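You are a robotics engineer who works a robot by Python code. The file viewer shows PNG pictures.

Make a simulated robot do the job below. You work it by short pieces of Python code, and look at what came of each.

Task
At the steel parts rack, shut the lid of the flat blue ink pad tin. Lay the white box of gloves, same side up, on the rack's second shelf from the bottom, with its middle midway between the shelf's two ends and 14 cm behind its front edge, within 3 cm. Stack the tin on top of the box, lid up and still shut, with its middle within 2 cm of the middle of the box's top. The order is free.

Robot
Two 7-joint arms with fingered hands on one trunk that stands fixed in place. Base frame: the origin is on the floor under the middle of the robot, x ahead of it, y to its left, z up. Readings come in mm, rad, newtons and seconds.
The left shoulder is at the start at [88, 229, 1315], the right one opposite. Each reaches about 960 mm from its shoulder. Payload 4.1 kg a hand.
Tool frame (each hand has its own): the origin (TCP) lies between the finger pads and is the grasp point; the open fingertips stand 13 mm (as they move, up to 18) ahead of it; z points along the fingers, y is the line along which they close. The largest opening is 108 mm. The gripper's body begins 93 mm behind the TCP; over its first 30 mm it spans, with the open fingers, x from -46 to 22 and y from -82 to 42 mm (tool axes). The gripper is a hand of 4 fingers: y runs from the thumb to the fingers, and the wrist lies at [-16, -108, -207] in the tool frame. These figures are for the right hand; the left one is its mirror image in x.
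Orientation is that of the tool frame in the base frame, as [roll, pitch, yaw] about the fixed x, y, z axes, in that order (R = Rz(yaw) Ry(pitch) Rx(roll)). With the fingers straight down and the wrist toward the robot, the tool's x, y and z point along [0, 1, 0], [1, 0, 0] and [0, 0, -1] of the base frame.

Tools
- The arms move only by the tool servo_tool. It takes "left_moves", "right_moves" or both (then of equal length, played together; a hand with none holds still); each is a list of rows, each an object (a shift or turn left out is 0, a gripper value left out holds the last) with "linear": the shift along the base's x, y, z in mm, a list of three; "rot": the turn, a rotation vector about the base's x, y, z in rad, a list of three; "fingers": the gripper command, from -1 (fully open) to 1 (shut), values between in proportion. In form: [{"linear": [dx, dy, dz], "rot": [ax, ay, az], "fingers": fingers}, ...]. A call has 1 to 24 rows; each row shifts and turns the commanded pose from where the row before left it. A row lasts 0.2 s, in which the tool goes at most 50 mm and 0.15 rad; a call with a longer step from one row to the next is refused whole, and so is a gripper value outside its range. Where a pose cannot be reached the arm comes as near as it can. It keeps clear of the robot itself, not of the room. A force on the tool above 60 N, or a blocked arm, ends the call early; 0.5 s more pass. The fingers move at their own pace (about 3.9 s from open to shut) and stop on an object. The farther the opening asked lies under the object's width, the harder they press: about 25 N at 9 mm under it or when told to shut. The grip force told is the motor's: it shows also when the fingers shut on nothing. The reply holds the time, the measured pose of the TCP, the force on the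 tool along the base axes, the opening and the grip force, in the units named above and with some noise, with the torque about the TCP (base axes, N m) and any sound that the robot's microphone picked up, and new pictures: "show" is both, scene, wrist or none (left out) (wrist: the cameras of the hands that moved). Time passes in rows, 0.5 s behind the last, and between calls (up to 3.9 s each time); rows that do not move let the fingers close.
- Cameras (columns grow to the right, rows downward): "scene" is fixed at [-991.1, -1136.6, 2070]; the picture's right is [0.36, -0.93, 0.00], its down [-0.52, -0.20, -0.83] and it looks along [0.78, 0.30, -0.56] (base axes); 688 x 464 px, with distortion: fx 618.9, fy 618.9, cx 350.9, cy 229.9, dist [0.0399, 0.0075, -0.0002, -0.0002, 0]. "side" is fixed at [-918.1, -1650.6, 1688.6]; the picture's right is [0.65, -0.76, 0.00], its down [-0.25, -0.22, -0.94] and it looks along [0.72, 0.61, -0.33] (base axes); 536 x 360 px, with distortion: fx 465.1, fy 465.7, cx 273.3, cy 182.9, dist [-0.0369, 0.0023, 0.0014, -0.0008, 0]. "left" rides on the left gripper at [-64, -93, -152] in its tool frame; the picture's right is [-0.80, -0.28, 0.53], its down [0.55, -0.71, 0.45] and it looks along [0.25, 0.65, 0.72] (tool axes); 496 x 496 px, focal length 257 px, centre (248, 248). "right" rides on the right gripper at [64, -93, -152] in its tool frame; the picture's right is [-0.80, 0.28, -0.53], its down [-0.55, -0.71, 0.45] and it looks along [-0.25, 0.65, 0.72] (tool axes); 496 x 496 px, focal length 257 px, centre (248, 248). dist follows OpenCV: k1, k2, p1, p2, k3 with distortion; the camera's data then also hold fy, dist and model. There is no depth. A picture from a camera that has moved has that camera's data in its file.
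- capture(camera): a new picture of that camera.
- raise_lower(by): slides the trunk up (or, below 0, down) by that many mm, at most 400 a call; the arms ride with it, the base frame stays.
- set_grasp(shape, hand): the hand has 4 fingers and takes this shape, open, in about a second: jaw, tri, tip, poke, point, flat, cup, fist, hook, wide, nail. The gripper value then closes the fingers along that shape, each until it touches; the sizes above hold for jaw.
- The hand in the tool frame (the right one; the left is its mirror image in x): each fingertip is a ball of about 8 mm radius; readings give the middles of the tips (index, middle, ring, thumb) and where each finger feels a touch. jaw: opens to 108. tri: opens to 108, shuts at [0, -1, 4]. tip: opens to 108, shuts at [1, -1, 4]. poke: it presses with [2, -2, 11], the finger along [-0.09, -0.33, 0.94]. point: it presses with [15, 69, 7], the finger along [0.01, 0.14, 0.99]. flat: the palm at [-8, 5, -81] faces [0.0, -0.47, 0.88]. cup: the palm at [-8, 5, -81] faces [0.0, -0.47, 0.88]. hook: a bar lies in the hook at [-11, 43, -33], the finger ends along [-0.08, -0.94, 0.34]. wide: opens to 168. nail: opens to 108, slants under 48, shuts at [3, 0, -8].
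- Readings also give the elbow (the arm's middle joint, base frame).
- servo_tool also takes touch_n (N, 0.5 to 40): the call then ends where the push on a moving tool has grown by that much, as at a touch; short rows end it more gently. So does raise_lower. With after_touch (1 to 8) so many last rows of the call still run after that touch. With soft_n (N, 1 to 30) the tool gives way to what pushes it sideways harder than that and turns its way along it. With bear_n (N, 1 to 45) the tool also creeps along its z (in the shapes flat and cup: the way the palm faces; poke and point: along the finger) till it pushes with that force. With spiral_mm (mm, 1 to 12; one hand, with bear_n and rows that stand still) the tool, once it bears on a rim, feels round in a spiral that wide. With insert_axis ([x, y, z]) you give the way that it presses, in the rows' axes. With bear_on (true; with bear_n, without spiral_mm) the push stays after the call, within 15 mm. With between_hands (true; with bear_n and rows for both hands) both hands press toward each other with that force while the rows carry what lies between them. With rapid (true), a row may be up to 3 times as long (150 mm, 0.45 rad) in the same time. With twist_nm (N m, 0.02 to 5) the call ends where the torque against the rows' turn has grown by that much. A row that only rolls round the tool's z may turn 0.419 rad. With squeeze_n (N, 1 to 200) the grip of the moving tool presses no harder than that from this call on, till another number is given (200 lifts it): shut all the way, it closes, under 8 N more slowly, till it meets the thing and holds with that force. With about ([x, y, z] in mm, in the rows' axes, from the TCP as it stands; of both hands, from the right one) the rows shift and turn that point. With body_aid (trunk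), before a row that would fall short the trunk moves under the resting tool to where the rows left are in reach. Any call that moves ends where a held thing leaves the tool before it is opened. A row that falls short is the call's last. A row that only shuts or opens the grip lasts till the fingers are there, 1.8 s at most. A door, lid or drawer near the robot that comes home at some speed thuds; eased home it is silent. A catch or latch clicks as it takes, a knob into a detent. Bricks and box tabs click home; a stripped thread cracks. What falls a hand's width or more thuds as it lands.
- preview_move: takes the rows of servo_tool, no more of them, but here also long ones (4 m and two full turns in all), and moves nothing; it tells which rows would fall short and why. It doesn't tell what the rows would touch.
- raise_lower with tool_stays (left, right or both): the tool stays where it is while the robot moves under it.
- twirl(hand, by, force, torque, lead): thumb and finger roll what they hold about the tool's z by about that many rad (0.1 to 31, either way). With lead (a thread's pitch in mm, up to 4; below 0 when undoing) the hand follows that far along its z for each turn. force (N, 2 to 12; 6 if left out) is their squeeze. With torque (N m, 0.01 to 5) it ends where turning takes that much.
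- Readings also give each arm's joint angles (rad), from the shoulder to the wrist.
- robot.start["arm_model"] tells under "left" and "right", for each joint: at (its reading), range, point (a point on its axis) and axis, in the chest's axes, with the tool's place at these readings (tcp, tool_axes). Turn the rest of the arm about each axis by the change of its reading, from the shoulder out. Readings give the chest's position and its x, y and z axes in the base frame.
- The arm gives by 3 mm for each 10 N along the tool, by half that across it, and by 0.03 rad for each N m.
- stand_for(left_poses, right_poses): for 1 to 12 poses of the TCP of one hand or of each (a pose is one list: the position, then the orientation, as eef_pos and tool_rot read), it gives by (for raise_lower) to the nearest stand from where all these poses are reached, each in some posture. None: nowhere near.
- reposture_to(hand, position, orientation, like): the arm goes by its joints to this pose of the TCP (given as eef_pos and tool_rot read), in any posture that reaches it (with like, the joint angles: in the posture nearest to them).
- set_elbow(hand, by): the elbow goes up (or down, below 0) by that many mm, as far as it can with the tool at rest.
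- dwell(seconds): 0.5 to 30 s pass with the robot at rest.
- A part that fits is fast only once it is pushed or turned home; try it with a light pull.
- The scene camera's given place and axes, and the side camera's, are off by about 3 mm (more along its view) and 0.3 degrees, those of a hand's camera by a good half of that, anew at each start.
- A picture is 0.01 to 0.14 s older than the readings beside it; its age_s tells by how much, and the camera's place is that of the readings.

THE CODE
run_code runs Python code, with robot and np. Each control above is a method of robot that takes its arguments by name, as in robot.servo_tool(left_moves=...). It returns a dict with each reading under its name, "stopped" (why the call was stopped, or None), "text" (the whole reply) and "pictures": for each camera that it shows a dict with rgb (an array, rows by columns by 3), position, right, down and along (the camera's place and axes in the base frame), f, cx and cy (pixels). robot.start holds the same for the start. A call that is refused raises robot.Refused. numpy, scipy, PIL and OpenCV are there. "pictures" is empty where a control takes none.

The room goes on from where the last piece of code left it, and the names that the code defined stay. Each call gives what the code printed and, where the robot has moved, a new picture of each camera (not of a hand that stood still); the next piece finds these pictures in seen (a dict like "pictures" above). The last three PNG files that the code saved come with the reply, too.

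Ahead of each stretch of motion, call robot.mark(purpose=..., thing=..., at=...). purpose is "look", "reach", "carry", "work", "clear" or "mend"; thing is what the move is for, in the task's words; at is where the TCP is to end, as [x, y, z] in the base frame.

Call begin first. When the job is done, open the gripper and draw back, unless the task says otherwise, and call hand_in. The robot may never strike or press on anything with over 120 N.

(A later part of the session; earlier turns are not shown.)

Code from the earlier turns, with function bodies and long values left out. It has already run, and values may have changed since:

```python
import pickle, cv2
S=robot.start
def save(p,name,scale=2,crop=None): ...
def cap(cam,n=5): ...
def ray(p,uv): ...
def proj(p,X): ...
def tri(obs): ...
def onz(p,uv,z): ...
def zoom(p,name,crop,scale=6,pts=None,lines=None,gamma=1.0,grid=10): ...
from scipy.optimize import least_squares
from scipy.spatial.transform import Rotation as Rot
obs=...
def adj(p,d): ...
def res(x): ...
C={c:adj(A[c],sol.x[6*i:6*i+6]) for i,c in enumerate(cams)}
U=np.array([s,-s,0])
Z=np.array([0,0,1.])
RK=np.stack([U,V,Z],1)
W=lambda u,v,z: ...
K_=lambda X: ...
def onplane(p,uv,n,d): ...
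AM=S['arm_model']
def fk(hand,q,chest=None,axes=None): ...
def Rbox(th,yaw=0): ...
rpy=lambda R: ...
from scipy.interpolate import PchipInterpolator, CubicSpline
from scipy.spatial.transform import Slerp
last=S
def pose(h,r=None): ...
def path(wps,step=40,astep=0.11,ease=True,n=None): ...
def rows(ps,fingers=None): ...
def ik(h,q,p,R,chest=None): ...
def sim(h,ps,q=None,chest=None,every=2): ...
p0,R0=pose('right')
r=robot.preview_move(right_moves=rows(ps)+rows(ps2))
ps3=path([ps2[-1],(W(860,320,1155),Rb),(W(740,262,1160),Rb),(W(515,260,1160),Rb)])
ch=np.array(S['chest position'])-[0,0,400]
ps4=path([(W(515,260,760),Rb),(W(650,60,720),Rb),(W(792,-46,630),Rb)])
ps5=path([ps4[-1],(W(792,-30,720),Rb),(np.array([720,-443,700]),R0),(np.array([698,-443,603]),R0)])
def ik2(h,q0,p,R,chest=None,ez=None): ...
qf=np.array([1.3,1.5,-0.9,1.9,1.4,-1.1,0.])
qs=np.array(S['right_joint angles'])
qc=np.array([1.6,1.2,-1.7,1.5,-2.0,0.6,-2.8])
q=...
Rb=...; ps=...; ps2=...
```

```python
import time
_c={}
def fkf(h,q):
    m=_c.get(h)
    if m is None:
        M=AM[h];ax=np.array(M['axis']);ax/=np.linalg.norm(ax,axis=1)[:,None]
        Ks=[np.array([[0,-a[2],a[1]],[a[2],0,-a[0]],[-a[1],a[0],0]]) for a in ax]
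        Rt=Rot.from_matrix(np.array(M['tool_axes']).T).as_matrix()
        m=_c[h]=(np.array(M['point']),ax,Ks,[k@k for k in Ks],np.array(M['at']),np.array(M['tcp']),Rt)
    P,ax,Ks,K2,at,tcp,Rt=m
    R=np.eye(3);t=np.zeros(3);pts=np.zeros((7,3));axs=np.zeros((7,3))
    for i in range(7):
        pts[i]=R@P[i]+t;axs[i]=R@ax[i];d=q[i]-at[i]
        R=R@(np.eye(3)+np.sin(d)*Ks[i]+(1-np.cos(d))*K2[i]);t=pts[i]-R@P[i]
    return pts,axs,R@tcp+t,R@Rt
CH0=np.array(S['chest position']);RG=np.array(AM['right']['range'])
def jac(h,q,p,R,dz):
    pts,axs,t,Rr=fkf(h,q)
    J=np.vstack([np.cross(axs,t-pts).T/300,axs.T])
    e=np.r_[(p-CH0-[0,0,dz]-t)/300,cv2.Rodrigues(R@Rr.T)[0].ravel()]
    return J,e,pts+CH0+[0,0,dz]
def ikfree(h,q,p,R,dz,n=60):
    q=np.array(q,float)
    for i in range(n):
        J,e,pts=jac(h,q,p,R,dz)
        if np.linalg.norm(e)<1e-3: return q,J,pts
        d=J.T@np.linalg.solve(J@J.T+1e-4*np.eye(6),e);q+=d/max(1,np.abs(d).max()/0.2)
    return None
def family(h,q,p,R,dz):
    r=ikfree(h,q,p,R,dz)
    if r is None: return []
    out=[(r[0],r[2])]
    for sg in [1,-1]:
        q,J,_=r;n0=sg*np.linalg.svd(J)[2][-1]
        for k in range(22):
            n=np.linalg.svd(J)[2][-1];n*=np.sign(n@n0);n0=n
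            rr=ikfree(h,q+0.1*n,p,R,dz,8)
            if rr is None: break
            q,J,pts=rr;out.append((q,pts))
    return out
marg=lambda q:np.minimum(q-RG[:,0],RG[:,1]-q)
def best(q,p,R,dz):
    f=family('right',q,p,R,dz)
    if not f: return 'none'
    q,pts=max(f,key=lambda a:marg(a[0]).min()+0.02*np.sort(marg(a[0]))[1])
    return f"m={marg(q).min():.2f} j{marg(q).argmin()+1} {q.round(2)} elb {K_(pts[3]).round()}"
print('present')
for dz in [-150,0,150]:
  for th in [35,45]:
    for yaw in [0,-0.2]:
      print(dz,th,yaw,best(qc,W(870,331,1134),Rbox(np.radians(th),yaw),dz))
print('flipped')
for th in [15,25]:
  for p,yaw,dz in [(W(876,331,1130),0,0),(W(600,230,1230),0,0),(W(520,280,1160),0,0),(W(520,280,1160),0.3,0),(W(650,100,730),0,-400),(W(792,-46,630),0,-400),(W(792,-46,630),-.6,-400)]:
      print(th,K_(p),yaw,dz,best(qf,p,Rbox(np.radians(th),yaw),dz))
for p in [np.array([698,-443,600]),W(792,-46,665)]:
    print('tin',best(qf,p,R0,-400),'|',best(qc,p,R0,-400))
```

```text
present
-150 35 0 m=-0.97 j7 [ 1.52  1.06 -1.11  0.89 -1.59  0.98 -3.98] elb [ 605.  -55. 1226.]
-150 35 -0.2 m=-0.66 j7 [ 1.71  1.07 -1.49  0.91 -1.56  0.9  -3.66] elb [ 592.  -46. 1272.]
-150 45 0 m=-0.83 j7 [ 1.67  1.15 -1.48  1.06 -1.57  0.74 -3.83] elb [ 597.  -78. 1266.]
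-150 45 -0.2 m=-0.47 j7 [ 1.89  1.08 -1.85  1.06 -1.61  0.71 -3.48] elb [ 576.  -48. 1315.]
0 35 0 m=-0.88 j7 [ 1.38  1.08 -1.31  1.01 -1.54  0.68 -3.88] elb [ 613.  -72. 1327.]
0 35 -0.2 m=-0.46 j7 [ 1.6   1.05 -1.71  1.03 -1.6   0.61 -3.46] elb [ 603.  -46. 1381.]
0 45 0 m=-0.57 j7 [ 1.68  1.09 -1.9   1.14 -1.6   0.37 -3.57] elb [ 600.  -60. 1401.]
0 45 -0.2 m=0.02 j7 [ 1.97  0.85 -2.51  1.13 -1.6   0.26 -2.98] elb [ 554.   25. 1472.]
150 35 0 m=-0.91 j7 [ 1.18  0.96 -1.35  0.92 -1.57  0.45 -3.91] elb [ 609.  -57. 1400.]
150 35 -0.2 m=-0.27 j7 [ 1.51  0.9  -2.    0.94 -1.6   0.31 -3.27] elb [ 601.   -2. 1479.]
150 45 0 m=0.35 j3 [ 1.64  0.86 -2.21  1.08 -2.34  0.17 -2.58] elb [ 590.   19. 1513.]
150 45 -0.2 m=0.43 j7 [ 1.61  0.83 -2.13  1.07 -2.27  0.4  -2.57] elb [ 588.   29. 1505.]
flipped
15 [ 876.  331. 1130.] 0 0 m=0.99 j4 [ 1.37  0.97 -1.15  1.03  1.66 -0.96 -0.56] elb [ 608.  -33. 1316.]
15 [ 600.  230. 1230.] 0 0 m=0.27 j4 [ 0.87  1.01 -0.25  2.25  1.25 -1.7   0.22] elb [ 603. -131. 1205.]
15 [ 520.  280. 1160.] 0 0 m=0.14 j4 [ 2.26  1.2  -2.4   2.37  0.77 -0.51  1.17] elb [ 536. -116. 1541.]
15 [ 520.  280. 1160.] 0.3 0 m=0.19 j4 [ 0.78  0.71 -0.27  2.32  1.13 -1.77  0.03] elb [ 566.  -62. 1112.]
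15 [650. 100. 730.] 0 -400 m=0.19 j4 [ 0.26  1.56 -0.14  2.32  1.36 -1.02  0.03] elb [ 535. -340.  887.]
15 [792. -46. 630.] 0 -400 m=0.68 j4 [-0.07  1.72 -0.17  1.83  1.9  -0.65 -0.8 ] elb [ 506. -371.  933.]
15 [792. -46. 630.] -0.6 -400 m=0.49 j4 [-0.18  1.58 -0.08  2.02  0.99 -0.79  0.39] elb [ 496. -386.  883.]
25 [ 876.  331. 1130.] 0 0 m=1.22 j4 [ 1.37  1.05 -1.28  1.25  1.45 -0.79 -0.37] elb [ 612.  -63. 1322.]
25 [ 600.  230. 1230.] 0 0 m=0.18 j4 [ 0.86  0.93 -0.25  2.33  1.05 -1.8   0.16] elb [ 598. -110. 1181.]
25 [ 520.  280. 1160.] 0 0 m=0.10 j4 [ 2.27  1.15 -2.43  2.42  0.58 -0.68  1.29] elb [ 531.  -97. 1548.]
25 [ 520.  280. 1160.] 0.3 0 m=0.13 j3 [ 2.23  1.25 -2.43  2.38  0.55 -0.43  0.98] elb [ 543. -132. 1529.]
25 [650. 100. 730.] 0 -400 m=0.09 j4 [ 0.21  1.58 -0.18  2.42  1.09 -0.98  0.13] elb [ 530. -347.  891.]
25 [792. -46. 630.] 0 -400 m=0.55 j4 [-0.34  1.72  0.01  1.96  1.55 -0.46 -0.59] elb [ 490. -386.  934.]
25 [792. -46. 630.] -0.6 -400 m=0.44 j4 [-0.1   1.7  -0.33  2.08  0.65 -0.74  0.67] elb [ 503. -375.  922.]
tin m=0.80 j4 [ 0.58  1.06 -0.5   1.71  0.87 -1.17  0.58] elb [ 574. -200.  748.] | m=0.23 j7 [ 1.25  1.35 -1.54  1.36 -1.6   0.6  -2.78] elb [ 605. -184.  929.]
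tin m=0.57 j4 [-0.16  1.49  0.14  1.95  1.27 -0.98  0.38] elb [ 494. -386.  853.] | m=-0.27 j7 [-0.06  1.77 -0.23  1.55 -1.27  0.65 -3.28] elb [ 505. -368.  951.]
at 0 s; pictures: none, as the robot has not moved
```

```python
from scipy.optimize import lsq_linear
def ikb(h,q,p,R,dz,m=0.05):
    q=np.array(q,float)
    for i in range(25):
        J,e,pts=jac(h,q,p,R,dz)
        if np.linalg.norm(e)<1e-3:break
        d=lsq_linear(np.vstack([J,0.02*np.eye(7)]),np.r_[e,np.zeros(7)],bounds=(np.minimum(RG[:,0]+m-q,-1e-9),np.maximum(RG[:,1]-m-q,1e-9)),method='bvls').x
        q+=d/max(1,np.abs(d).max()/0.2)
    return q,np.linalg.norm(e),pts
OB={'top':([652,-520,1552],[1095,428,1595]),'sh3':([652,-520,1052],[1095,428,1095]),'sh2':([652,-520,550],[1095,428,594]),
    'postL':([648,388,0],[692,432,1600]),'postR':([648,-524,0],[692,-480,1600]),'bins':([686,-460,1095],[930,96,1223]),'wall':([-999,588,0],[1200,700,2500]),'bench':([200,-1500,0],[1100,-640,1100])}
def dbox(P,lo,hi): return np.linalg.norm(np.maximum(0,np.maximum(lo-P,P-hi)),axis=1)
def spheres(h,q,dz):
    pts,axs,t,R=fkf(h,q);o=CH0+[0,0,dz];pts=pts+o;t=t+o
    w5=pts[4]+axs[4]*((pts[5]-pts[4])@axs[4]);mx=1 if h=='right' else -1
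    L=[(p,55,'upper') for p in np.linspace(pts[2],pts[3],5)]+[(pts[3],75,'elbow')]+[(p,45,'fore') for p in np.linspace(pts[4],w5,5)]+[(pts[5],55,'wrist'),(pts[6],45,'wrist2')]
    for c,r,n in [([64,-93,-152],25,'cam'),([-12,-20,-120],42,'palm'),([-12,30,-90],35,'knuck'),([-5,-80,-60],22,'thumb'),([-10,80,-35],28,'fing'),([-7,-70,-5],12,'ttip')]:
        L.append((t+R@(np.array(c)*[mx,1,1]),r,n))
    return np.array([l[0] for l in L])@RK,np.array([l[1] for l in L]),[l[2] for l in L]
def clear(q,dz):
    P,r,n=spheres('right',q,dz);out=[]
    for k,(lo,hi) in OB.items():
        d=dbox(P,np.array(lo),np.array(hi))-r;out.append((int(d.min()),n[d.argmin()]+'-'+k))
    PL,rl,nl=spheres('left',last['left_joint angles'],dz)
    D=np.linalg.norm(P[:,None]-PL[None],axis=2)-r[:,None]-rl[None];i,j=np.unravel_index(D.argmin(),D.shape)
    out.append((int(D.min()),n[i]+'-L'+nl[j]))
    return sorted(out)[:2]
def sim(ps,q=None,dz=None,every=2):
    q=last['right_joint angles'] if q is None else q
    dz=last['chest position'][2]-CH0[2] if dz is None else dz
    for i,(p,R) in enumerate(ps):
        q,e,pts=ikb('right',q,p,R,dz)
        if i and (i%every==0 or i==len(ps)-1): print(i,K_(p).round(),'elb',K_(pts[3]).round(),q.round(2),round(e,3),clear(q,dz))
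    return q
np.set_printoptions(linewidth=200,suppress=True)
th=np.radians(52);Rb=Rbox(th)
ps=path([(p0,R0),(W(580,110,1300),Rbox(th*.6,-0.45)),(W(710,260,1235),Rbox(th,-0.15))]);q=sim(ps)
ps2=path([ps[-1],(W(825,325,1195),Rb),(W(870,331,1132),Rb)]);q=sim(ps2,q)
ps3=path([ps2[-1],(W(855,325,1155),Rb),(W(720,265,1160),Rbox(th,.05)),(W(515,250,1160),Rbox(th,0.45))]);q=sim(ps3,q)
for dz in [-100,-200,-300,-400]: print(clear(q,dz))
q3=q
for dz in [-300,-400]:
  ps4=path([(W(515,250,1160+dz),Rbox(th,.45)),(W(650,60,730),Rbox(th,0)),(W(792,-46,630),Rbox(th,-.2))]);q=sim(ps4,q3,dz,3)
  ps5=path([ps4[-1],(W(780,-30,720),Rbox(th,-.2)),(np.array([720,-443,700]),R0),(np.array([698,-443,603]),R0)]);q=sim(ps5,q,dz,3)
```

```text
2 [ 452.  -13. 1374.] elb [ 407. -400. 1463.] [ 1.26  2.17 -0.4   2.25 -1.09  1.48 -2.57] 0.0 [(136, 'knuck-Lcam'), (165, 'knuck-top')]
4 [ 505.   36. 1342.] elb [ 534. -308. 1413.] [ 1.17  1.73 -0.24  2.24 -1.45  1.75 -2.53] 0.0 [(100, 'fore-top'), (113, 'cam-Lcam')]
6 [ 558.   87. 1312.] elb [ 574. -250. 1385.] [ 1.22  1.54 -0.4   2.22 -1.73  1.79 -2.68] 0.0 [(75, 'wrist-Lcam'), (89, 'fore-top')]
8 [ 609.  141. 1285.] elb [ 594. -211. 1360.] [ 1.21  1.42 -0.51  2.16 -1.97  1.71 -2.86] 0.0 [(64, 'wrist-Lcam'), (90, 'elbow-bins')]
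10 [ 658.  197. 1259.] elb [ 596. -190. 1376.] [ 1.34  1.4  -0.84  2.07 -2.13  1.47 -2.95] 0.0 [(58, 'ttip-bins'), (81, 'fing-postL')]
12 [ 702.  250. 1239.] elb [ 593. -159. 1416.] [ 1.61  1.35 -1.3   1.95 -2.24  1.2  -2.95] 0.0 [(28, 'fing-postL'), (73, 'elbow-top')]
13 [ 710.  260. 1235.] elb [ 593. -150. 1420.] [ 1.64  1.34 -1.36  1.92 -2.26  1.16 -2.95] 0.0 [(18, 'fing-postL'), (69, 'elbow-top')]
2 [ 758.  294. 1228.] elb [ 580. -118. 1463.] [ 1.87  1.26 -1.76  1.71 -2.19  0.86 -2.95] 0.0 [(23, 'knuck-postL'), (39, 'elbow-top')]
4 [ 822.  324. 1197.] elb [ 563.  -58. 1494.] [ 2.02  1.08 -2.2   1.43 -2.05  0.42 -2.95] 0.0 [(31, 'elbow-top'), (39, 'knuck-postL')]
6 [ 864.  331. 1144.] elb [ 575.  -26. 1458.] [ 1.9   1.   -2.24  1.26 -2.07  0.29 -2.93] 0.0 [(45, 'ttip-sh3'), (46, 'elbow-top')]
7 [ 870.  331. 1132.] elb [ 578.  -23. 1449.] [ 1.87  1.   -2.22  1.23 -2.09  0.28 -2.92] 0.001 [(33, 'ttip-sh3'), (51, 'elbow-top')]
2 [ 826.  310. 1158.] elb [ 574.  -65. 1473.] [ 1.95  1.11 -2.16  1.47 -2.23  0.42 -2.82] 0.001 [(35, 'elbow-top'), (50, 'knuck-postL')]
4 [ 756.  275. 1160.] elb [ 572. -119. 1479.] [ 1.98  1.25 -2.08  1.8  -2.41  0.61 -2.69] 0.0 [(23, 'fing-postL'), (32, 'elbow-top')]
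6 [ 678.  260. 1160.] elb [ 568. -146. 1483.] [ 2.    1.33 -2.03  2.06 -2.49  0.72 -2.63] 0.0 [(23, 'fing-postL'), (33, 'elbow-top')]
8 [ 600.  253. 1160.] elb [ 564. -161. 1486.] [ 2.02  1.36 -2.    2.28 -2.55  0.76 -2.61] 0.0 [(34, 'elbow-top'), (68, 'ttip-sh3')]
10 [ 529.  250. 1160.] elb [ 563. -155. 1490.] [ 2.03  1.35 -1.94  2.44 -2.59  0.81 -2.57] 0.0 [(33, 'elbow-top'), (93, 'fore-Lttip')]
11 [ 515.  250. 1160.] elb [ 570. -159. 1476.] [ 1.95  1.36 -1.84  2.46 -2.55  0.83 -2.63] 0.001 [(37, 'elbow-top'), (92, 'fore-Lttip')]
[(92, 'fore-Lttip'), (94, 'ttip-sh3')]
[(52, 'elbow-bins'), (92, 'fore-Lttip')]
[(40, 'elbow-sh3'), (41, 'elbow-bins')]
[(7, 'elbow-sh3'), (43, 'elbow-bins')]
3 [556. 177. 815.] elb [ 576. -260. 1055.] [ 1.12  1.57 -1.07  2.46 -2.48  0.91 -2.95] 0.047 [(0, 'elbow-sh3'), (41, 'elbow-bins')]
6 [614.  99. 761.] elb [ 536. -338. 1002.] [ 0.33  1.61 -0.46  2.46 -2.67  0.92 -2.94] 0.0 [(51, 'elbow-sh3'), (101, 'elbow-bins')]
9 [682.  31. 705.] elb [ 503. -378.  976.] [-0.1   1.57 -0.19  2.3  -2.81  0.79 -2.92] 0.0 [(92, 'elbow-sh3'), (102, 'elbow-postR')]
12 [760. -27. 651.] elb [ 495. -386.  960.] [-0.16  1.53 -0.21  2.01 -2.81  0.59 -2.95] 0.033 [(57, 'ttip-sh2'), (104, 'elbow-postR')]
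14 [792. -46. 630.] elb [ 500. -380.  952.] [-0.1   1.52 -0.29  1.89 -2.81  0.52 -2.95] 0.041 [(37, 'ttip-sh2'), (103, 'elbow-postR')]
3 [780. -28. 720.] elb [ 500. -379. 1017.] [-0.16  1.68 -0.13  2.03 -2.69  0.62 -2.9 ] 0.0 [(62, 'fore-sh3'), (103, 'elbow-postR')]
6 [790.  40. 718.] elb [ 542. -330.  992.] [ 0.38  1.58 -0.54  1.86 -2.34  0.74 -2.94] 0.0 [(44, 'fore-sh3'), (97, 'fore-bins')]
9 [809. 134. 713.] elb [ 584. -248.  948.] [ 0.7   1.35 -0.7   1.58 -2.13  0.89 -2.95] 0.0 [(49, 'elbow-sh3'), (104, 'elbow-bins')]
12 [822. 194. 703.] elb [ 597. -187.  916.] [ 0.8   1.17 -0.68  1.3  -1.97  0.96 -2.93] 0.0 [(71, 'elbow-sh3'), (101, 'ttip-sh2')]
15 [809. 184. 616.] elb [ 586. -192.  875.] [ 0.68  1.11 -0.7   1.26 -1.99  0.83 -2.91] 0.0 [(15, 'ttip-sh2'), (114, 'elbow-sh3')]
16 [807. 180. 603.] elb [ 583. -194.  869.] [ 0.66  1.1  -0.7   1.26 -2.    0.81 -2.91] 0.001 [(2, 'ttip-sh2'), (120, 'elbow-sh3')]
3 [564. 167. 754.] elb [ 558. -274. 1001.] [ 1.4   1.66 -1.28  2.46 -2.36  0.86 -2.95] 0.038 [(31, 'elbow-sh3'), (83, 'elbow-bins')]
6 [632.  79. 736.] elb [ 508. -346. 1004.] [ 0.72  1.88 -0.72  2.46 -2.46  0.81 -2.87] 0.0 [(77, 'elbow-sh3'), (119, 'elbow-postR')]
9 [710.   7. 697.] elb [ 486. -358. 1026.] [ 0.59  1.98 -0.84  2.32 -2.69  0.64 -2.67] 0.0 [(89, 'fore-sh3'), (100, 'ttip-sh2')]
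12 [783. -41. 638.] elb [ 498. -369.  972.] [-0.22  1.83 -0.14  2.05 -2.78  0.55 -2.7 ] 0.0 [(40, 'ttip-sh2'), (98, 'elbow-sh3')]
13 [792. -46. 630.] elb [ 499. -372.  958.] [-0.2   1.79 -0.16  2.01 -2.76  0.54 -2.75] 0.0 [(32, 'ttip-sh2'), (104, 'elbow-sh3')]
3 [780. -28. 720.] elb [ 479. -310. 1092.] [-0.21  2.18 -0.16  2.09 -2.73  0.48 -2.38] 0.0 [(50, 'fore-sh3'), (101, 'fore-bins')]
6 [790.  40. 718.] elb [ 500. -218. 1122.] [-0.62  2.4   0.19  1.82 -2.24  0.31 -2.35] 0.0 [(4, 'fore-sh3'), (54, 'fore-bins')]
9 [809. 134. 713.] elb [ 543. -184. 1066.] [-1.08  2.42  0.67  1.45 -1.42  0.4  -2.95] 0.001 [(-15, 'fore-sh3'), (38, 'fore-bins')]
12 [822. 194. 703.] elb [ 546. -149. 1066.] [-1.1   2.52  0.61  1.36 -1.03  0.37 -2.95] 0.111 [(-19, 'fore-sh3'), (35, 'fore-bins')]
15 [809. 184. 616.] elb [ 548. -154. 1063.] [-1.1   2.52  0.44  1.5  -0.94  0.15 -2.95] 0.212 [(1, 'fore-sh3'), (48, 'ttip-sh2')]
16 [807. 180. 603.] elb [ 548. -154. 1063.] [-1.1   2.52  0.42  1.52 -0.94  0.12 -2.95] 0.229 [(4, 'fore-sh3'), (40, 'ttip-sh2')]
at 0 s; pictures: none, as the robot has not moved
```

```python
for thd in [12,20]:
  th=np.radians(thd);Rb=Rbox(th);print('TH',thd)
  pre=(W(580,170,1330),Rbox(th*.5,-0.2))
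  f=family('right',qf,*pre,0)
  if thd==12:
    for q,pts in sorted(f,key=lambda a:a[1][3,2])[::4]: print('   ',K_(pts[3]).round(),q.round(2),clear(q,0))
  q=min(f,key=lambda a:abs(a[1][3,2]-1380))[0]
  ps2=path([pre,(W(710,255,1250),Rb),(W(840,325,1205),Rb),(W(876,331,1130),Rb)]);q=sim(ps2,q)
  ps3=path([ps2[-1],(W(860,325,1155),Rb),(W(720,262,1160),Rb),(W(610,265,1160),Rbox(th,.05)),(W(515,290,1160),Rbox(th,0.15))]);q=sim(ps3,q)
  for dz in [-100,-200,-300,-400]: print(clear(q,dz))
  q3=q
  for dz in [-400]:
    ps4=path([(W(515,290,1160+dz),Rbox(th,.15)),(W(670,100,730),Rbox(th,0)),(W(792,-46,630),Rbox(th,0))]);q=sim(ps4,q3,dz,3)
    ps5=path([ps4[-1],(W(780,-30,720),Rbox(th,0)),(np.array([720,-443,700]),R0),(np.array([698,-443,603]),R0)]);q=sim(ps5,q,dz,3)
```

```text
TH 12
    [ 571.   44. 1195.] [ 1.11  0.54  0.28  2.21  1.21 -2.53  0.38] [(40, 'elbow-bins'), (44, 'wrist-top')]
    [ 598.  -31. 1211.] [ 1.05  0.76  0.16  2.22  1.38 -2.29  0.47] [(12, 'elbow-bins'), (44, 'wrist-top')]
    [ 612. -108. 1246.] [ 1.02  1.    0.02  2.22  1.5  -2.03  0.51] [(3, 'elbow-bins'), (44, 'wrist-top')]
    [ 608. -174. 1297.] [ 1.04  1.23 -0.15  2.22  1.59 -1.77  0.52] [(32, 'elbow-bins'), (44, 'wrist-top')]
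    [ 592. -222. 1352.] [ 1.13  1.42 -0.37  2.23  1.67 -1.53  0.5 ] [(44, 'wrist-top'), (84, 'elbow-bins')]
    [ 572. -248. 1396.] [ 1.31  1.56 -0.64  2.23  1.73 -1.36  0.48] [(44, 'wrist-top'), (91, 'cam-Lcam')]
    [ 556. -261. 1428.] [ 1.55  1.63 -0.93  2.24  1.76 -1.25  0.47] [(44, 'wrist-top'), (91, 'cam-Lcam')]
    [ 543. -268. 1451.] [ 1.79  1.66 -1.23  2.25  1.78 -1.17  0.45] [(44, 'wrist-top'), (91, 'cam-Lcam')]
    [ 531. -272. 1472.] [ 2.05  1.67 -1.53  2.25  1.8  -1.09  0.44] [(44, 'wrist-top'), (91, 'cam-Lcam')]
    [ 519. -274. 1492.] [ 2.3   1.66 -1.83  2.25  1.82 -1.03  0.42] [(44, 'wrist-top'), (91, 'cam-Lcam')]
    [ 503. -274. 1515.] [ 2.55  1.63 -2.13  2.24  1.85 -0.94  0.39] [(44, 'wrist-top'), (91, 'cam-Lcam')]
    [ 482. -271. 1546.] [ 2.78  1.55 -2.42  2.22  1.91 -0.84  0.35] [(44, 'wrist-top'), (90, 'fore-Lcam')]
2 [ 622.  200. 1299.] elb [ 594. -214. 1352.] [ 1.17  1.42 -0.56  2.13  1.6  -1.39  0.34] 0.0 [(17, 'wrist-top'), (82, 'fing-postL')]
4 [ 680.  237. 1264.] elb [ 606. -178. 1324.] [ 1.15  1.3  -0.63  1.95  1.51 -1.34  0.11] 0.0 [(26, 'wrist-top'), (43, 'fing-postL')]
6 [ 743.  275. 1239.] elb [ 614. -131. 1307.] [ 1.18  1.17 -0.69  1.69  1.46 -1.31 -0.1 ] 0.0 [(34, 'fing-postL'), (35, 'elbow-bins')]
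8 [ 809.  313. 1221.] elb [ 614.  -69. 1304.] [ 1.26  1.02 -0.74  1.34  1.44 -1.29 -0.32] 0.0 [(33, 'elbow-bins'), (69, 'wrist-top')]
10 [ 862.  329. 1172.] elb [ 606.  -22. 1292.] [ 1.29  0.9  -0.77  1.02  1.44 -1.22 -0.54] 0.0 [(30, 'elbow-bins'), (71, 'ttip-sh3')]
12 [ 876.  331. 1130.] elb [ 603.  -11. 1276.] [ 1.26  0.86 -0.77  0.93  1.44 -1.17 -0.61] 0.001 [(22, 'elbow-bins'), (29, 'ttip-sh3')]
2 [ 837.  313. 1157.] elb [ 612.  -63. 1275.] [ 1.19  0.98 -0.75  1.25  1.42 -1.2  -0.42] 0.001 [(15, 'elbow-bins'), (56, 'ttip-sh3')]
4 [ 773.  276. 1160.] elb [ 612. -134. 1269.] [ 1.06  1.14 -0.71  1.63  1.4  -1.19 -0.18] 0.0 [(11, 'elbow-bins'), (58, 'ttip-sh3')]
6 [ 701.  262. 1160.] elb [ 608. -170. 1270.] [ 0.99  1.22 -0.69  1.92  1.34 -1.19  0.02] 0.0 [(15, 'elbow-bins'), (19, 'fing-postL')]
8 [ 628.  264. 1160.] elb [ 607. -175. 1268.] [ 0.98  1.23 -0.7   2.13  1.28 -1.21  0.2 ] 0.0 [(15, 'elbow-bins'), (20, 'fing-postL')]
10 [ 555.  276. 1160.] elb [ 610. -155. 1262.] [ 1.    1.18 -0.72  2.28  1.23 -1.27  0.34] 0.0 [(10, 'elbow-bins'), (76, 'fing-postL')]
12 [ 515.  290. 1160.] elb [ 612. -129. 1257.] [ 1.04  1.11 -0.75  2.34  1.2  -1.31  0.4 ] 0.001 [(6, 'elbow-bins'), (88, 'fore-Lttip')]
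[(-1, 'elbow-sh3'), (0, 'elbow-bins')]
[(-34, 'elbow-sh3'), (8, 'elbow-bins')]
[(28, 'elbow-sh3'), (81, 'elbow-bins')]
[(88, 'fore-Lttip'), (115, 'fing-postL')]
3 [578. 212. 754.] elb [ 592. -232.  882.] [ 0.86  1.37 -0.62  2.35  1.31 -1.16  0.26] 0.0 [(74, 'wrist-sh3'), (93, 'fing-postL')]
6 [653. 121. 735.] elb [ 544. -322.  937.] [ 0.58  1.66 -0.51  2.27  1.47 -0.89  0.03] 0.0 [(58, 'wrist-sh3'), (109, 'wrist-bins')]
9 [725.  34. 698.] elb [ 510. -350.  986.] [ 0.37  1.85 -0.52  2.09  1.79 -0.64 -0.4 ] 0.0 [(74, 'fore-sh3'), (98, 'ttip-sh2')]
12 [785. -38. 638.] elb [ 513. -353.  967.] [ 0.27  1.81 -0.55  1.83  2.07 -0.61 -0.85] 0.0 [(38, 'ttip-sh2'), (83, 'fore-sh3')]
13 [792. -46. 630.] elb [ 515. -354.  961.] [ 0.26  1.79 -0.55  1.79  2.1  -0.62 -0.9 ] 0.001 [(30, 'ttip-sh2'), (87, 'fore-sh3')]
3 [780. -28. 720.] elb [ 499. -353. 1008.] [ 0.33  1.91 -0.48  1.85  2.16 -0.72 -0.79] 0.0 [(36, 'fore-sh3'), (88, 'fore-bins')]
6 [796.  64. 717.] elb [ 549. -318.  919.] [ 0.55  1.62 -0.52  1.88  1.55 -0.88 -0.02] 0.001 [(74, 'wrist-sh3'), (115, 'elbow-postR')]
9 [818. 172. 708.] elb [ 595. -218.  854.] [ 0.82  1.3  -0.66  1.73  1.19 -1.11  0.43] 0.0 [(82, 'wrist-sh3'), (106, 'ttip-sh2')]
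12 [814. 190. 646.] elb [ 594. -202.  817.] [ 0.76  1.21 -0.71  1.71  1.01 -1.09  0.67] 0.0 [(45, 'ttip-sh2'), (143, 'wrist-sh3')]
14 [807. 180. 603.] elb [ 587. -213.  798.] [ 0.68  1.2  -0.72  1.73  0.94 -1.03  0.7 ] 0.001 [(2, 'ttip-sh2'), (186, 'wrist-sh3')]
TH 20
2 [ 622.  200. 1299.] elb [ 595. -212. 1352.] [ 1.17  1.41 -0.57  2.18  1.51 -1.41  0.35] 0.0 [(34, 'wrist-top'), (82, 'elbow-bins')]
4 [ 680.  237. 1264.] elb [ 606. -182. 1323.] [ 1.14  1.31 -0.65  2.03  1.38 -1.34  0.14] 0.0 [(34, 'wrist-top'), (42, 'fing-postL')]
6 [ 743.  275. 1239.] elb [ 613. -141. 1304.] [ 1.16  1.19 -0.71  1.8   1.32 -1.27 -0.07] 0.0 [(30, 'fing-postL'), (34, 'elbow-bins')]
8 [ 809.  313. 1221.] elb [ 614.  -85. 1297.] [ 1.23  1.06 -0.76  1.48  1.31 -1.23 -0.26] 0.0 [(27, 'elbow-bins'), (72, 'knuck-postL')]
10 [ 862.  329. 1172.] elb [ 610.  -46. 1281.] [ 1.23  0.95 -0.79  1.21  1.31 -1.14 -0.45] 0.0 [(19, 'elbow-bins'), (72, 'ttip-sh3')]
12 [ 876.  331. 1130.] elb [ 608.  -39. 1262.] [ 1.19  0.91 -0.8   1.14  1.31 -1.07 -0.51] 0.001 [(11, 'fore-bins'), (30, 'ttip-sh3')]
2 [ 837.  313. 1157.] elb [ 613.  -81. 1267.] [ 1.15  1.02 -0.78  1.39  1.28 -1.12 -0.34] 0.0 [(10, 'elbow-bins'), (57, 'ttip-sh3')]
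4 [ 773.  276. 1160.] elb [ 611. -145. 1265.] [ 1.03  1.16 -0.74  1.74  1.24 -1.14 -0.13] 0.0 [(10, 'elbow-bins'), (56, 'fing-postL')]
6 [ 701.  262. 1160.] elb [ 607. -175. 1266.] [ 0.97  1.23 -0.72  2.    1.17 -1.18  0.07] 0.0 [(15, 'elbow-bins'), (18, 'fing-postL')]
8 [ 628.  264. 1160.] elb [ 607. -174. 1263.] [ 0.96  1.22 -0.73  2.2   1.11 -1.24  0.24] 0.0 [(14, 'elbow-bins'), (23, 'fing-postL')]
10 [ 555.  276. 1160.] elb [ 610. -150. 1256.] [ 1.    1.16 -0.76  2.35  1.06 -1.32  0.36] 0.0 [(8, 'elbow-bins'), (81, 'fing-postL')]
12 [ 515.  290. 1160.] elb [ 612. -121. 1251.] [ 1.04  1.09 -0.79  2.4   1.03 -1.37  0.42] 0.001 [(4, 'elbow-bins'), (79, 'fore-Lttip')]
[(-6, 'elbow-sh3'), (0, 'elbow-bins')]
[(-34, 'elbow-sh3'), (11, 'elbow-bins')]
[(34, 'elbow-sh3'), (79, 'fore-Lttip')]
[(79, 'fore-Lttip'), (120, 'fing-postL')]
3 [578. 212. 754.] elb [ 593. -230.  876.] [ 0.85  1.36 -0.66  2.42  1.12 -1.19  0.3 ] 0.0 [(97, 'fing-postL'), (98, 'wrist-sh3')]
6 [653. 121. 735.] elb [ 540. -327.  940.] [ 0.55  1.68 -0.53  2.36  1.23 -0.86  0.14] 0.0 [(72, 'wrist-sh3'), (112, 'elbow-postR')]
9 [725.  34. 698.] elb [ 499. -354. 1005.] [ 0.32  1.91 -0.58  2.19  1.47 -0.48 -0.19] 0.001 [(83, 'fore-sh3'), (99, 'ttip-sh2')]
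12 [785. -38. 638.] elb [ 503. -356.  990.] [ 0.26  1.88 -0.66  1.95  1.88 -0.39 -0.73] 0.0 [(39, 'ttip-sh2'), (83, 'fore-sh3')]
13 [792. -46. 630.] elb [ 505. -356.  985.] [ 0.26  1.87 -0.66  1.92  1.93 -0.39 -0.81] 0.001 [(31, 'ttip-sh2'), (85, 'fore-sh3')]
3 [780. -28. 720.] elb [ 485. -354. 1034.] [ 0.32  2.   -0.57  1.97  2.03 -0.5  -0.73] 0.0 [(45, 'fore-sh3'), (99, 'fore-bins')]
6 [796.  64. 717.] elb [ 545. -324.  917.] [ 0.49  1.62 -0.48  1.94  1.41 -0.85  0.04] 0.001 [(77, 'wrist-sh3'), (112, 'elbow-postR')]
9 [818. 172. 708.] elb [ 594. -217.  845.] [ 0.79  1.28 -0.62  1.75  1.13 -1.14  0.43] 0.0 [(83, 'wrist-sh3'), (106, 'ttip-sh2')]
12 [815. 190. 647.] elb [ 593. -199.  808.] [ 0.74  1.18 -0.66  1.71  0.99 -1.12  0.65] 0.0 [(46, 'ttip-sh2'), (142, 'wrist-sh3')]
14 [807. 180. 603.] elb [ 584. -212.  788.] [ 0.66  1.17 -0.67  1.72  0.93 -1.06  0.67] 0.001 [(2, 'ttip-sh2'), (186, 'wrist-sh3')]
at 0 s; pictures: none, as the robot has not moved
```

```python
def rep(r,h='right'):
    global last
    last=r
    dz=r['chest position'][2]-CH0[2]
    print('stop:',r['stopped'],'t',r['time'],'tcp',K_(r[h+'_eef_pos']),r[h+'_eef_pos'],'rot',r[h+'_tool_rot'],'F',r[h+'_contact_force'],'T',r[h+'_wrist_torque'],'w',r[h+'_grip_width'],'gf',r[h+'_gripper_force'])
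    print('   q',r[h+'_joint angles'],'elb',K_(r[h+'_elbow']),'dz',round(dz),clear(r[h+'_joint angles'],dz),'tips',r[h+'_fingertips'])
    ex={k:v for k,v in r.items() if k not in S}
    if ex: print('  ',ex)
    return r
pre=(W(545,140,1315),Rbox(np.radians(8),-0.2))
f=family('right',qf,*pre,0)
q,pts=min(f,key=lambda a:abs(a[1][3,2]-1470));print(q.round(2),K_(pts[3]),clear(q,0))
robot.mark(purpose='reach',thing='white box of gloves',at=W(876,331,1130).tolist())
try:
    rep(robot.reposture_to(hand='right',position=pre[0].tolist(),orientation=rpy(pre[1]),like=q.tolist()))
except robot.Refused as e: print('refused',e)
```

```text
[ 2.25  1.76 -1.72  2.42  1.75 -1.08  0.51] [ 511.7 -303.7 1469.7] [(87, 'elbow-top'), (92, 'cam-Lcam')]
stop: None t 4.2 tcp [ 544.8  139.7 1314.6] [484.0, -286.5, 1314.6] rot [-3.141, 0.141, 2.154] F [-0.5, -0.3, 0.5] T [0.0, 0.04, 0.02] w 108.0 gf 0.0
   q [2.255, 1.761, -1.712, 2.429, 1.752, -1.089, 0.527] elb [ 511.2 -302.6 1468.3] dz 1 [(87, 'elbow-top'), (88, 'cam-Lcam')] tips [[9.3, 60.7, 4.3], [-10.5, 62.2, 3.9], [-27.8, 61.6, 0.3], [-6.0, -61.3, 2.3]]
at 4 s; pictures: scene, right, side
```

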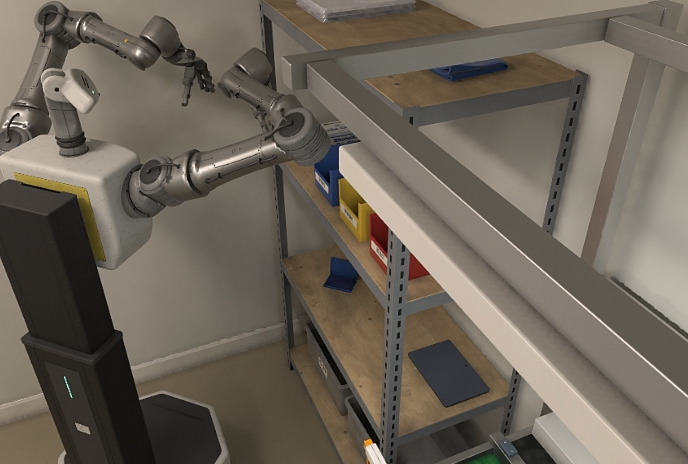

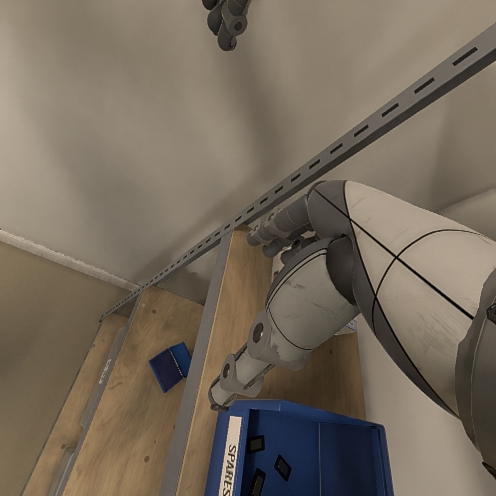

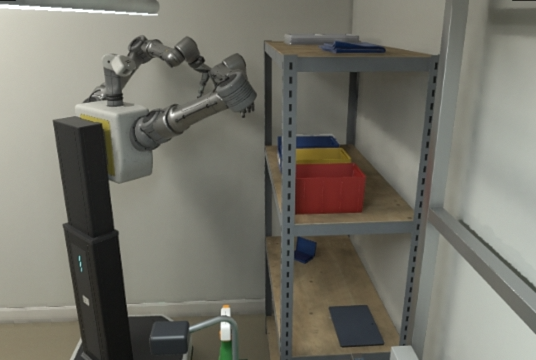

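```python
B1=cap('right')
def cuboid(c,L,Wd,z0,z1,yaw):
    a=Rot.from_rotvec([0,0,yaw]).apply(U);b=np.cross(Z,a);c=W(c[0],c[1],0)
    return {t+f+l:c+a*L/2*sf+b*Wd/2*sl+Z*z for t,z in [('T',z1),('B',z0)] for f,sf in [('F',-1),('B',1)] for l,sl in [('L',1),('R',-1)]}
def edges(cb):
    ks=list(cb);return [(cb[a],cb[b]) for i,a in enumerate(ks) for b in ks[i+1:] if sum(x!=y for x,y in zip(a,b))==1]
def rb(x):
    cb=cuboid(x[:2],*x[2:]);r=[(x[4]-1094)/1.5]
    for k,o in obs.items():
        if k[0]=='b':
            for c,uv in o.items(): r+=list(proj(C[c],cb[k[1:]])[0]-uv)
    return r
bx=least_squares(rb,[876,331,210,120,1094,1157,0]).x;print(bx.round(3))
zoom(C['left'],'a.png',(310,30,440,180),6,lines=edges(cuboid(bx[:2],*bx[2:])))
zoom(B1,'b.png',(80,180,400,496),3,lines=edges(cuboid(bx[:2],*bx[2:]))+[(W(652,0,1094),W(652,426,1094)),(W(652,-200,593),W(652,426,593)),(W(690,93,1220),W(920,93,1220)),(W(650,392,1100),W(650,392,1300))],grid=20)
th=np.radians(20);Rb=Rbox(th)
ps=path([pose('right'),(W(690,235,1235),Rbox(th,-0.08)),(W(790,300,1205),Rb),(W(852,331,1190),Rb)]);q=sim(ps)
print(robot.preview_move(right_moves=rows(ps))['text'])
```

```text
[ 877.888  332.052  215.66   118.467 1094.411 1156.964    0.009]
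2 [ 590.  169. 1285.] elb [ 528. -277. 1473.] [ 2.14  1.68 -1.79  2.35  1.59 -0.97  0.46] 0.0 [(67, 'wrist-top'), (105, 'fore-Lcam')]
4 [ 650.  209. 1252.] elb [ 549. -234. 1473.] [ 2.02  1.57 -1.85  2.2   1.45 -0.84  0.37] 0.0 [(54, 'elbow-top'), (55, 'ttip-bins')]
6 [ 713.  250. 1227.] elb [ 568. -185. 1468.] [ 1.93  1.43 -1.87  1.99  1.44 -0.72  0.23] 0.0 [(34, 'fing-postL'), (43, 'elbow-top')]
8 [ 778.  293. 1208.] elb [ 583. -126. 1456.] [ 1.85  1.28 -1.85  1.68  1.65 -0.65 -0.07] 0.0 [(43, 'elbow-top'), (57, 'fing-postL')]
10 [ 840.  325. 1193.] elb [ 592.  -66. 1429.] [ 1.75  1.12 -1.76  1.33  1.86 -0.69 -0.37] 0.0 [(61, 'elbow-top'), (92, 'ttip-sh3')]
11 [ 852.  331. 1190.] elb [ 594.  -53. 1421.] [ 1.73  1.08 -1.74  1.25  1.9  -0.71 -0.44] 0.0 [(68, 'elbow-top'), (90, 'ttip-sh3')]
every row is in reach
right fingertips at the last pose, as now bent (base frame): [[875.0, -320.0, 1184.0], [888.0, -332.0, 1190.0], [899.0, -343.0, 1200.0], [799.0, -417.0, 1191.0]]
at 4 s; pictures: scene, side, a.png, b.png
```

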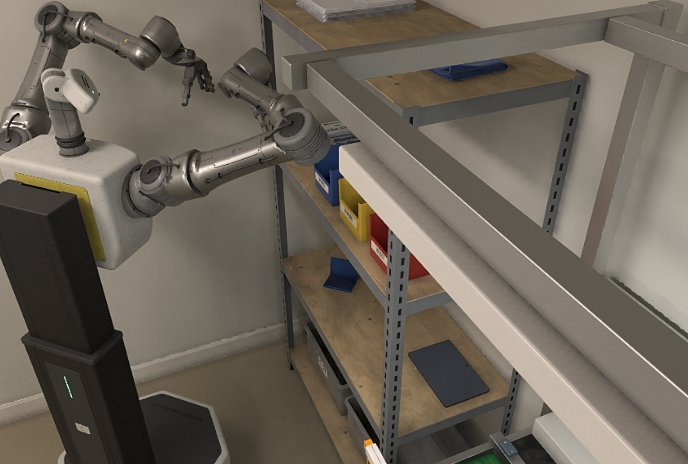

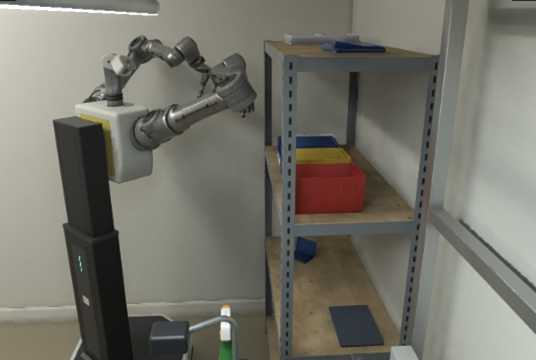

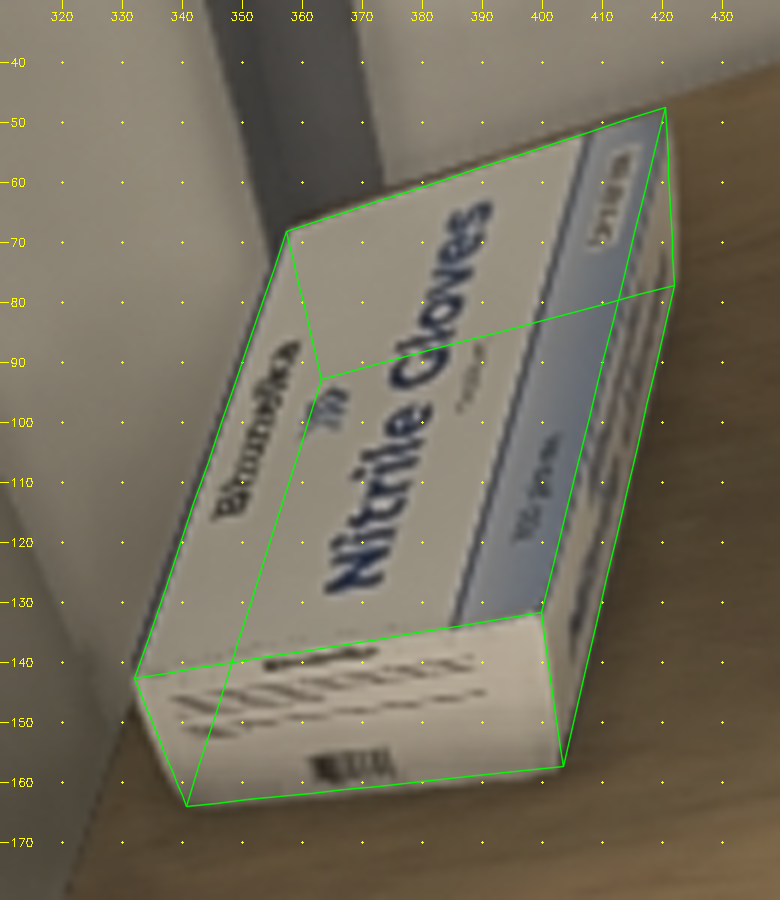

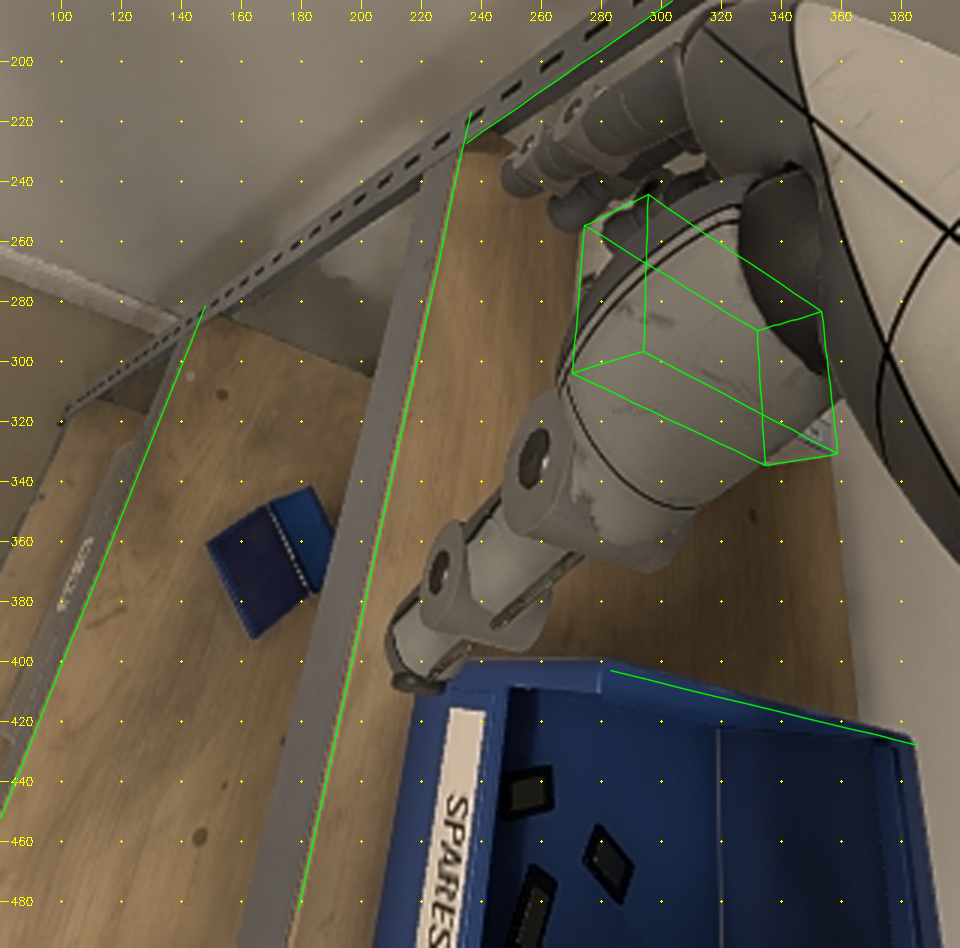

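```python
robot.mark(purpose='reach',thing='white box of gloves',at=W(871,332,1130).tolist())
rep(robot.set_grasp(shape='wide',hand='right'))
ps=path([pose('right'),(W(690,230,1238),Rbox(th,-0.08)),(W(790,297,1208),Rb),(W(850,331,1190),Rb)])
r=rep(robot.servo_tool(right_moves=rows(ps,-1)))
cmd=ps[-1]
L1=cap('left',3);zoom(L1,'a.png',(250,0,496,300),3,lines=edges(cuboid(bx[:2],*bx[2:])),grid=0)
```

```text
stop: None t 5.1 tcp [ 545.   139.6 1314.5] [484.1, -286.7, 1314.5] rot [-3.141, 0.141, 2.154] F [0.7, -0.2, -0.2] T [0.0, -0.03, 0.0] w 164.6 gf 0.1
   q [2.253, 1.761, -1.712, 2.429, 1.752, -1.089, 0.527] elb [ 511.2 -302.6 1468.3] dz 1 [(87, 'elbow-top'), (88, 'cam-Lcam')] tips [[8.9, 89.4, -18.7], [-10.3, 88.0, -15.8], [-27.7, 90.4, -21.6], [-9.5, -89.5, -16.5]]
stop: None t 7.8 tcp [ 848.8  331.4 1188.7] [834.5, -365.9, 1188.7] rot [-3.138, 0.343, 2.355] F [0.9, -0.2, 0.7] T [0.03, 0.01, 0.06] w 168.2 gf 0.0
   q [1.745, 1.101, -1.745, 1.285, 1.878, -0.709, -0.403] elb [ 593.   -62.8 1424.6] dz -1 [(65, 'elbow-top'), (95, 'ttip-sh3')] tips [[8.7, 91.3, -19.2], [-9.8, 92.1, -18.8], [-28.7, 91.4, -22.6], [-9.5, -89.5, -16.5]]
   {"right joints allow a turn about the tool's z of": [0.175, -0.524]}
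at 8 s; pictures: scene, right, side, a.png
```

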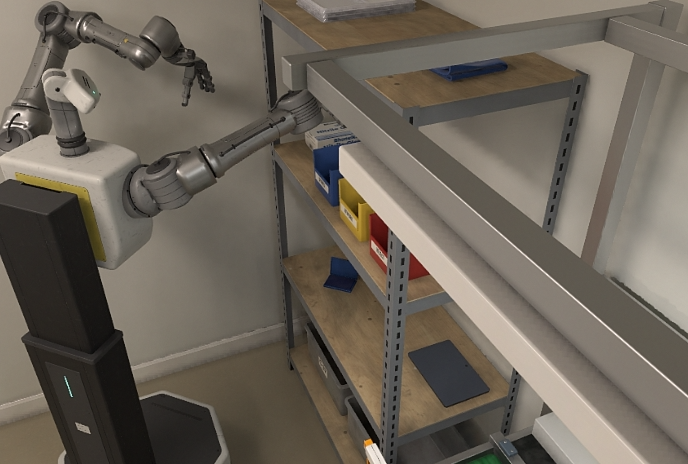

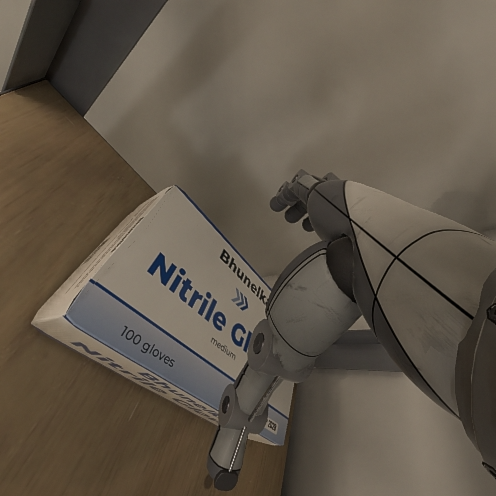

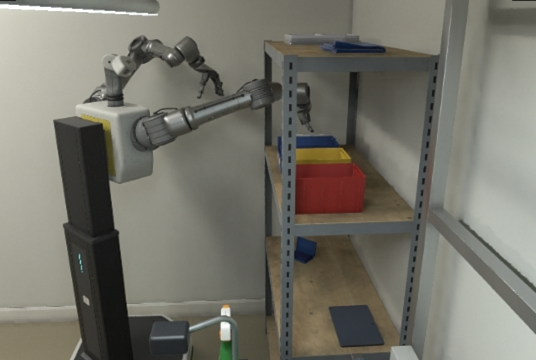

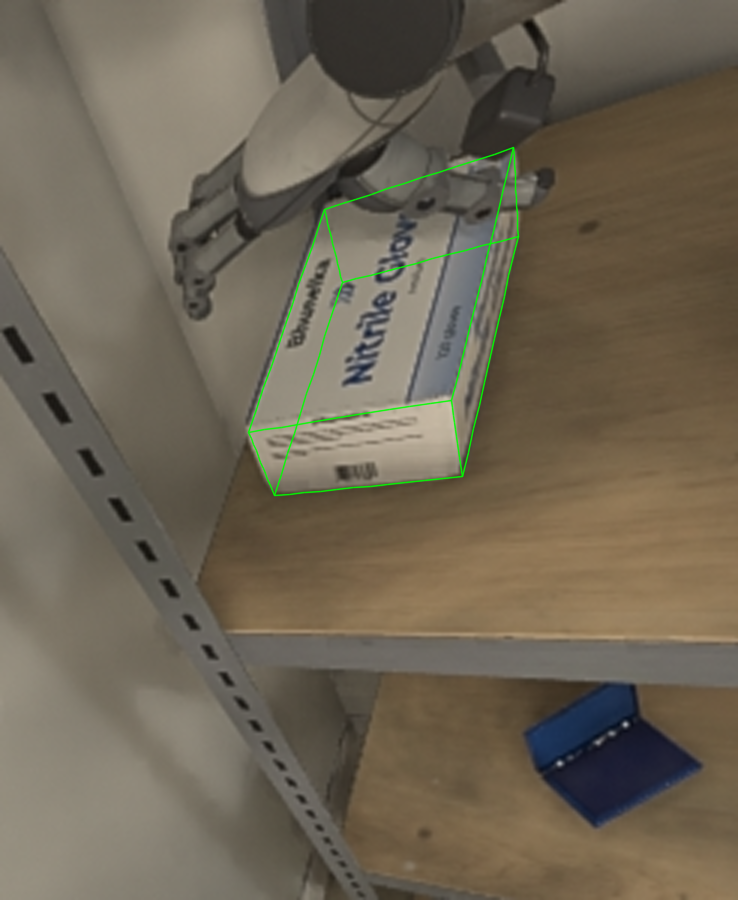

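```python
B2=cap('right',3)
zoom(B2,'a.png',(10,160,320,496),3,lines=edges(cuboid(bx[:2],*bx[2:])),grid=20,gamma=.6)
for uv in [(175,185),(64,315),(283,445)]: print(K_(onz(B2,uv,1157)))
print(K_(onz(B2,(31,323),1094)))
```

```text
[ 766.5  388.9 1157. ]
[ 766.4  272.9 1157. ]
[ 977.3  272.7 1157. ]
[ 766.9  273.  1094. ]
at 8 s; pictures: a.png
```

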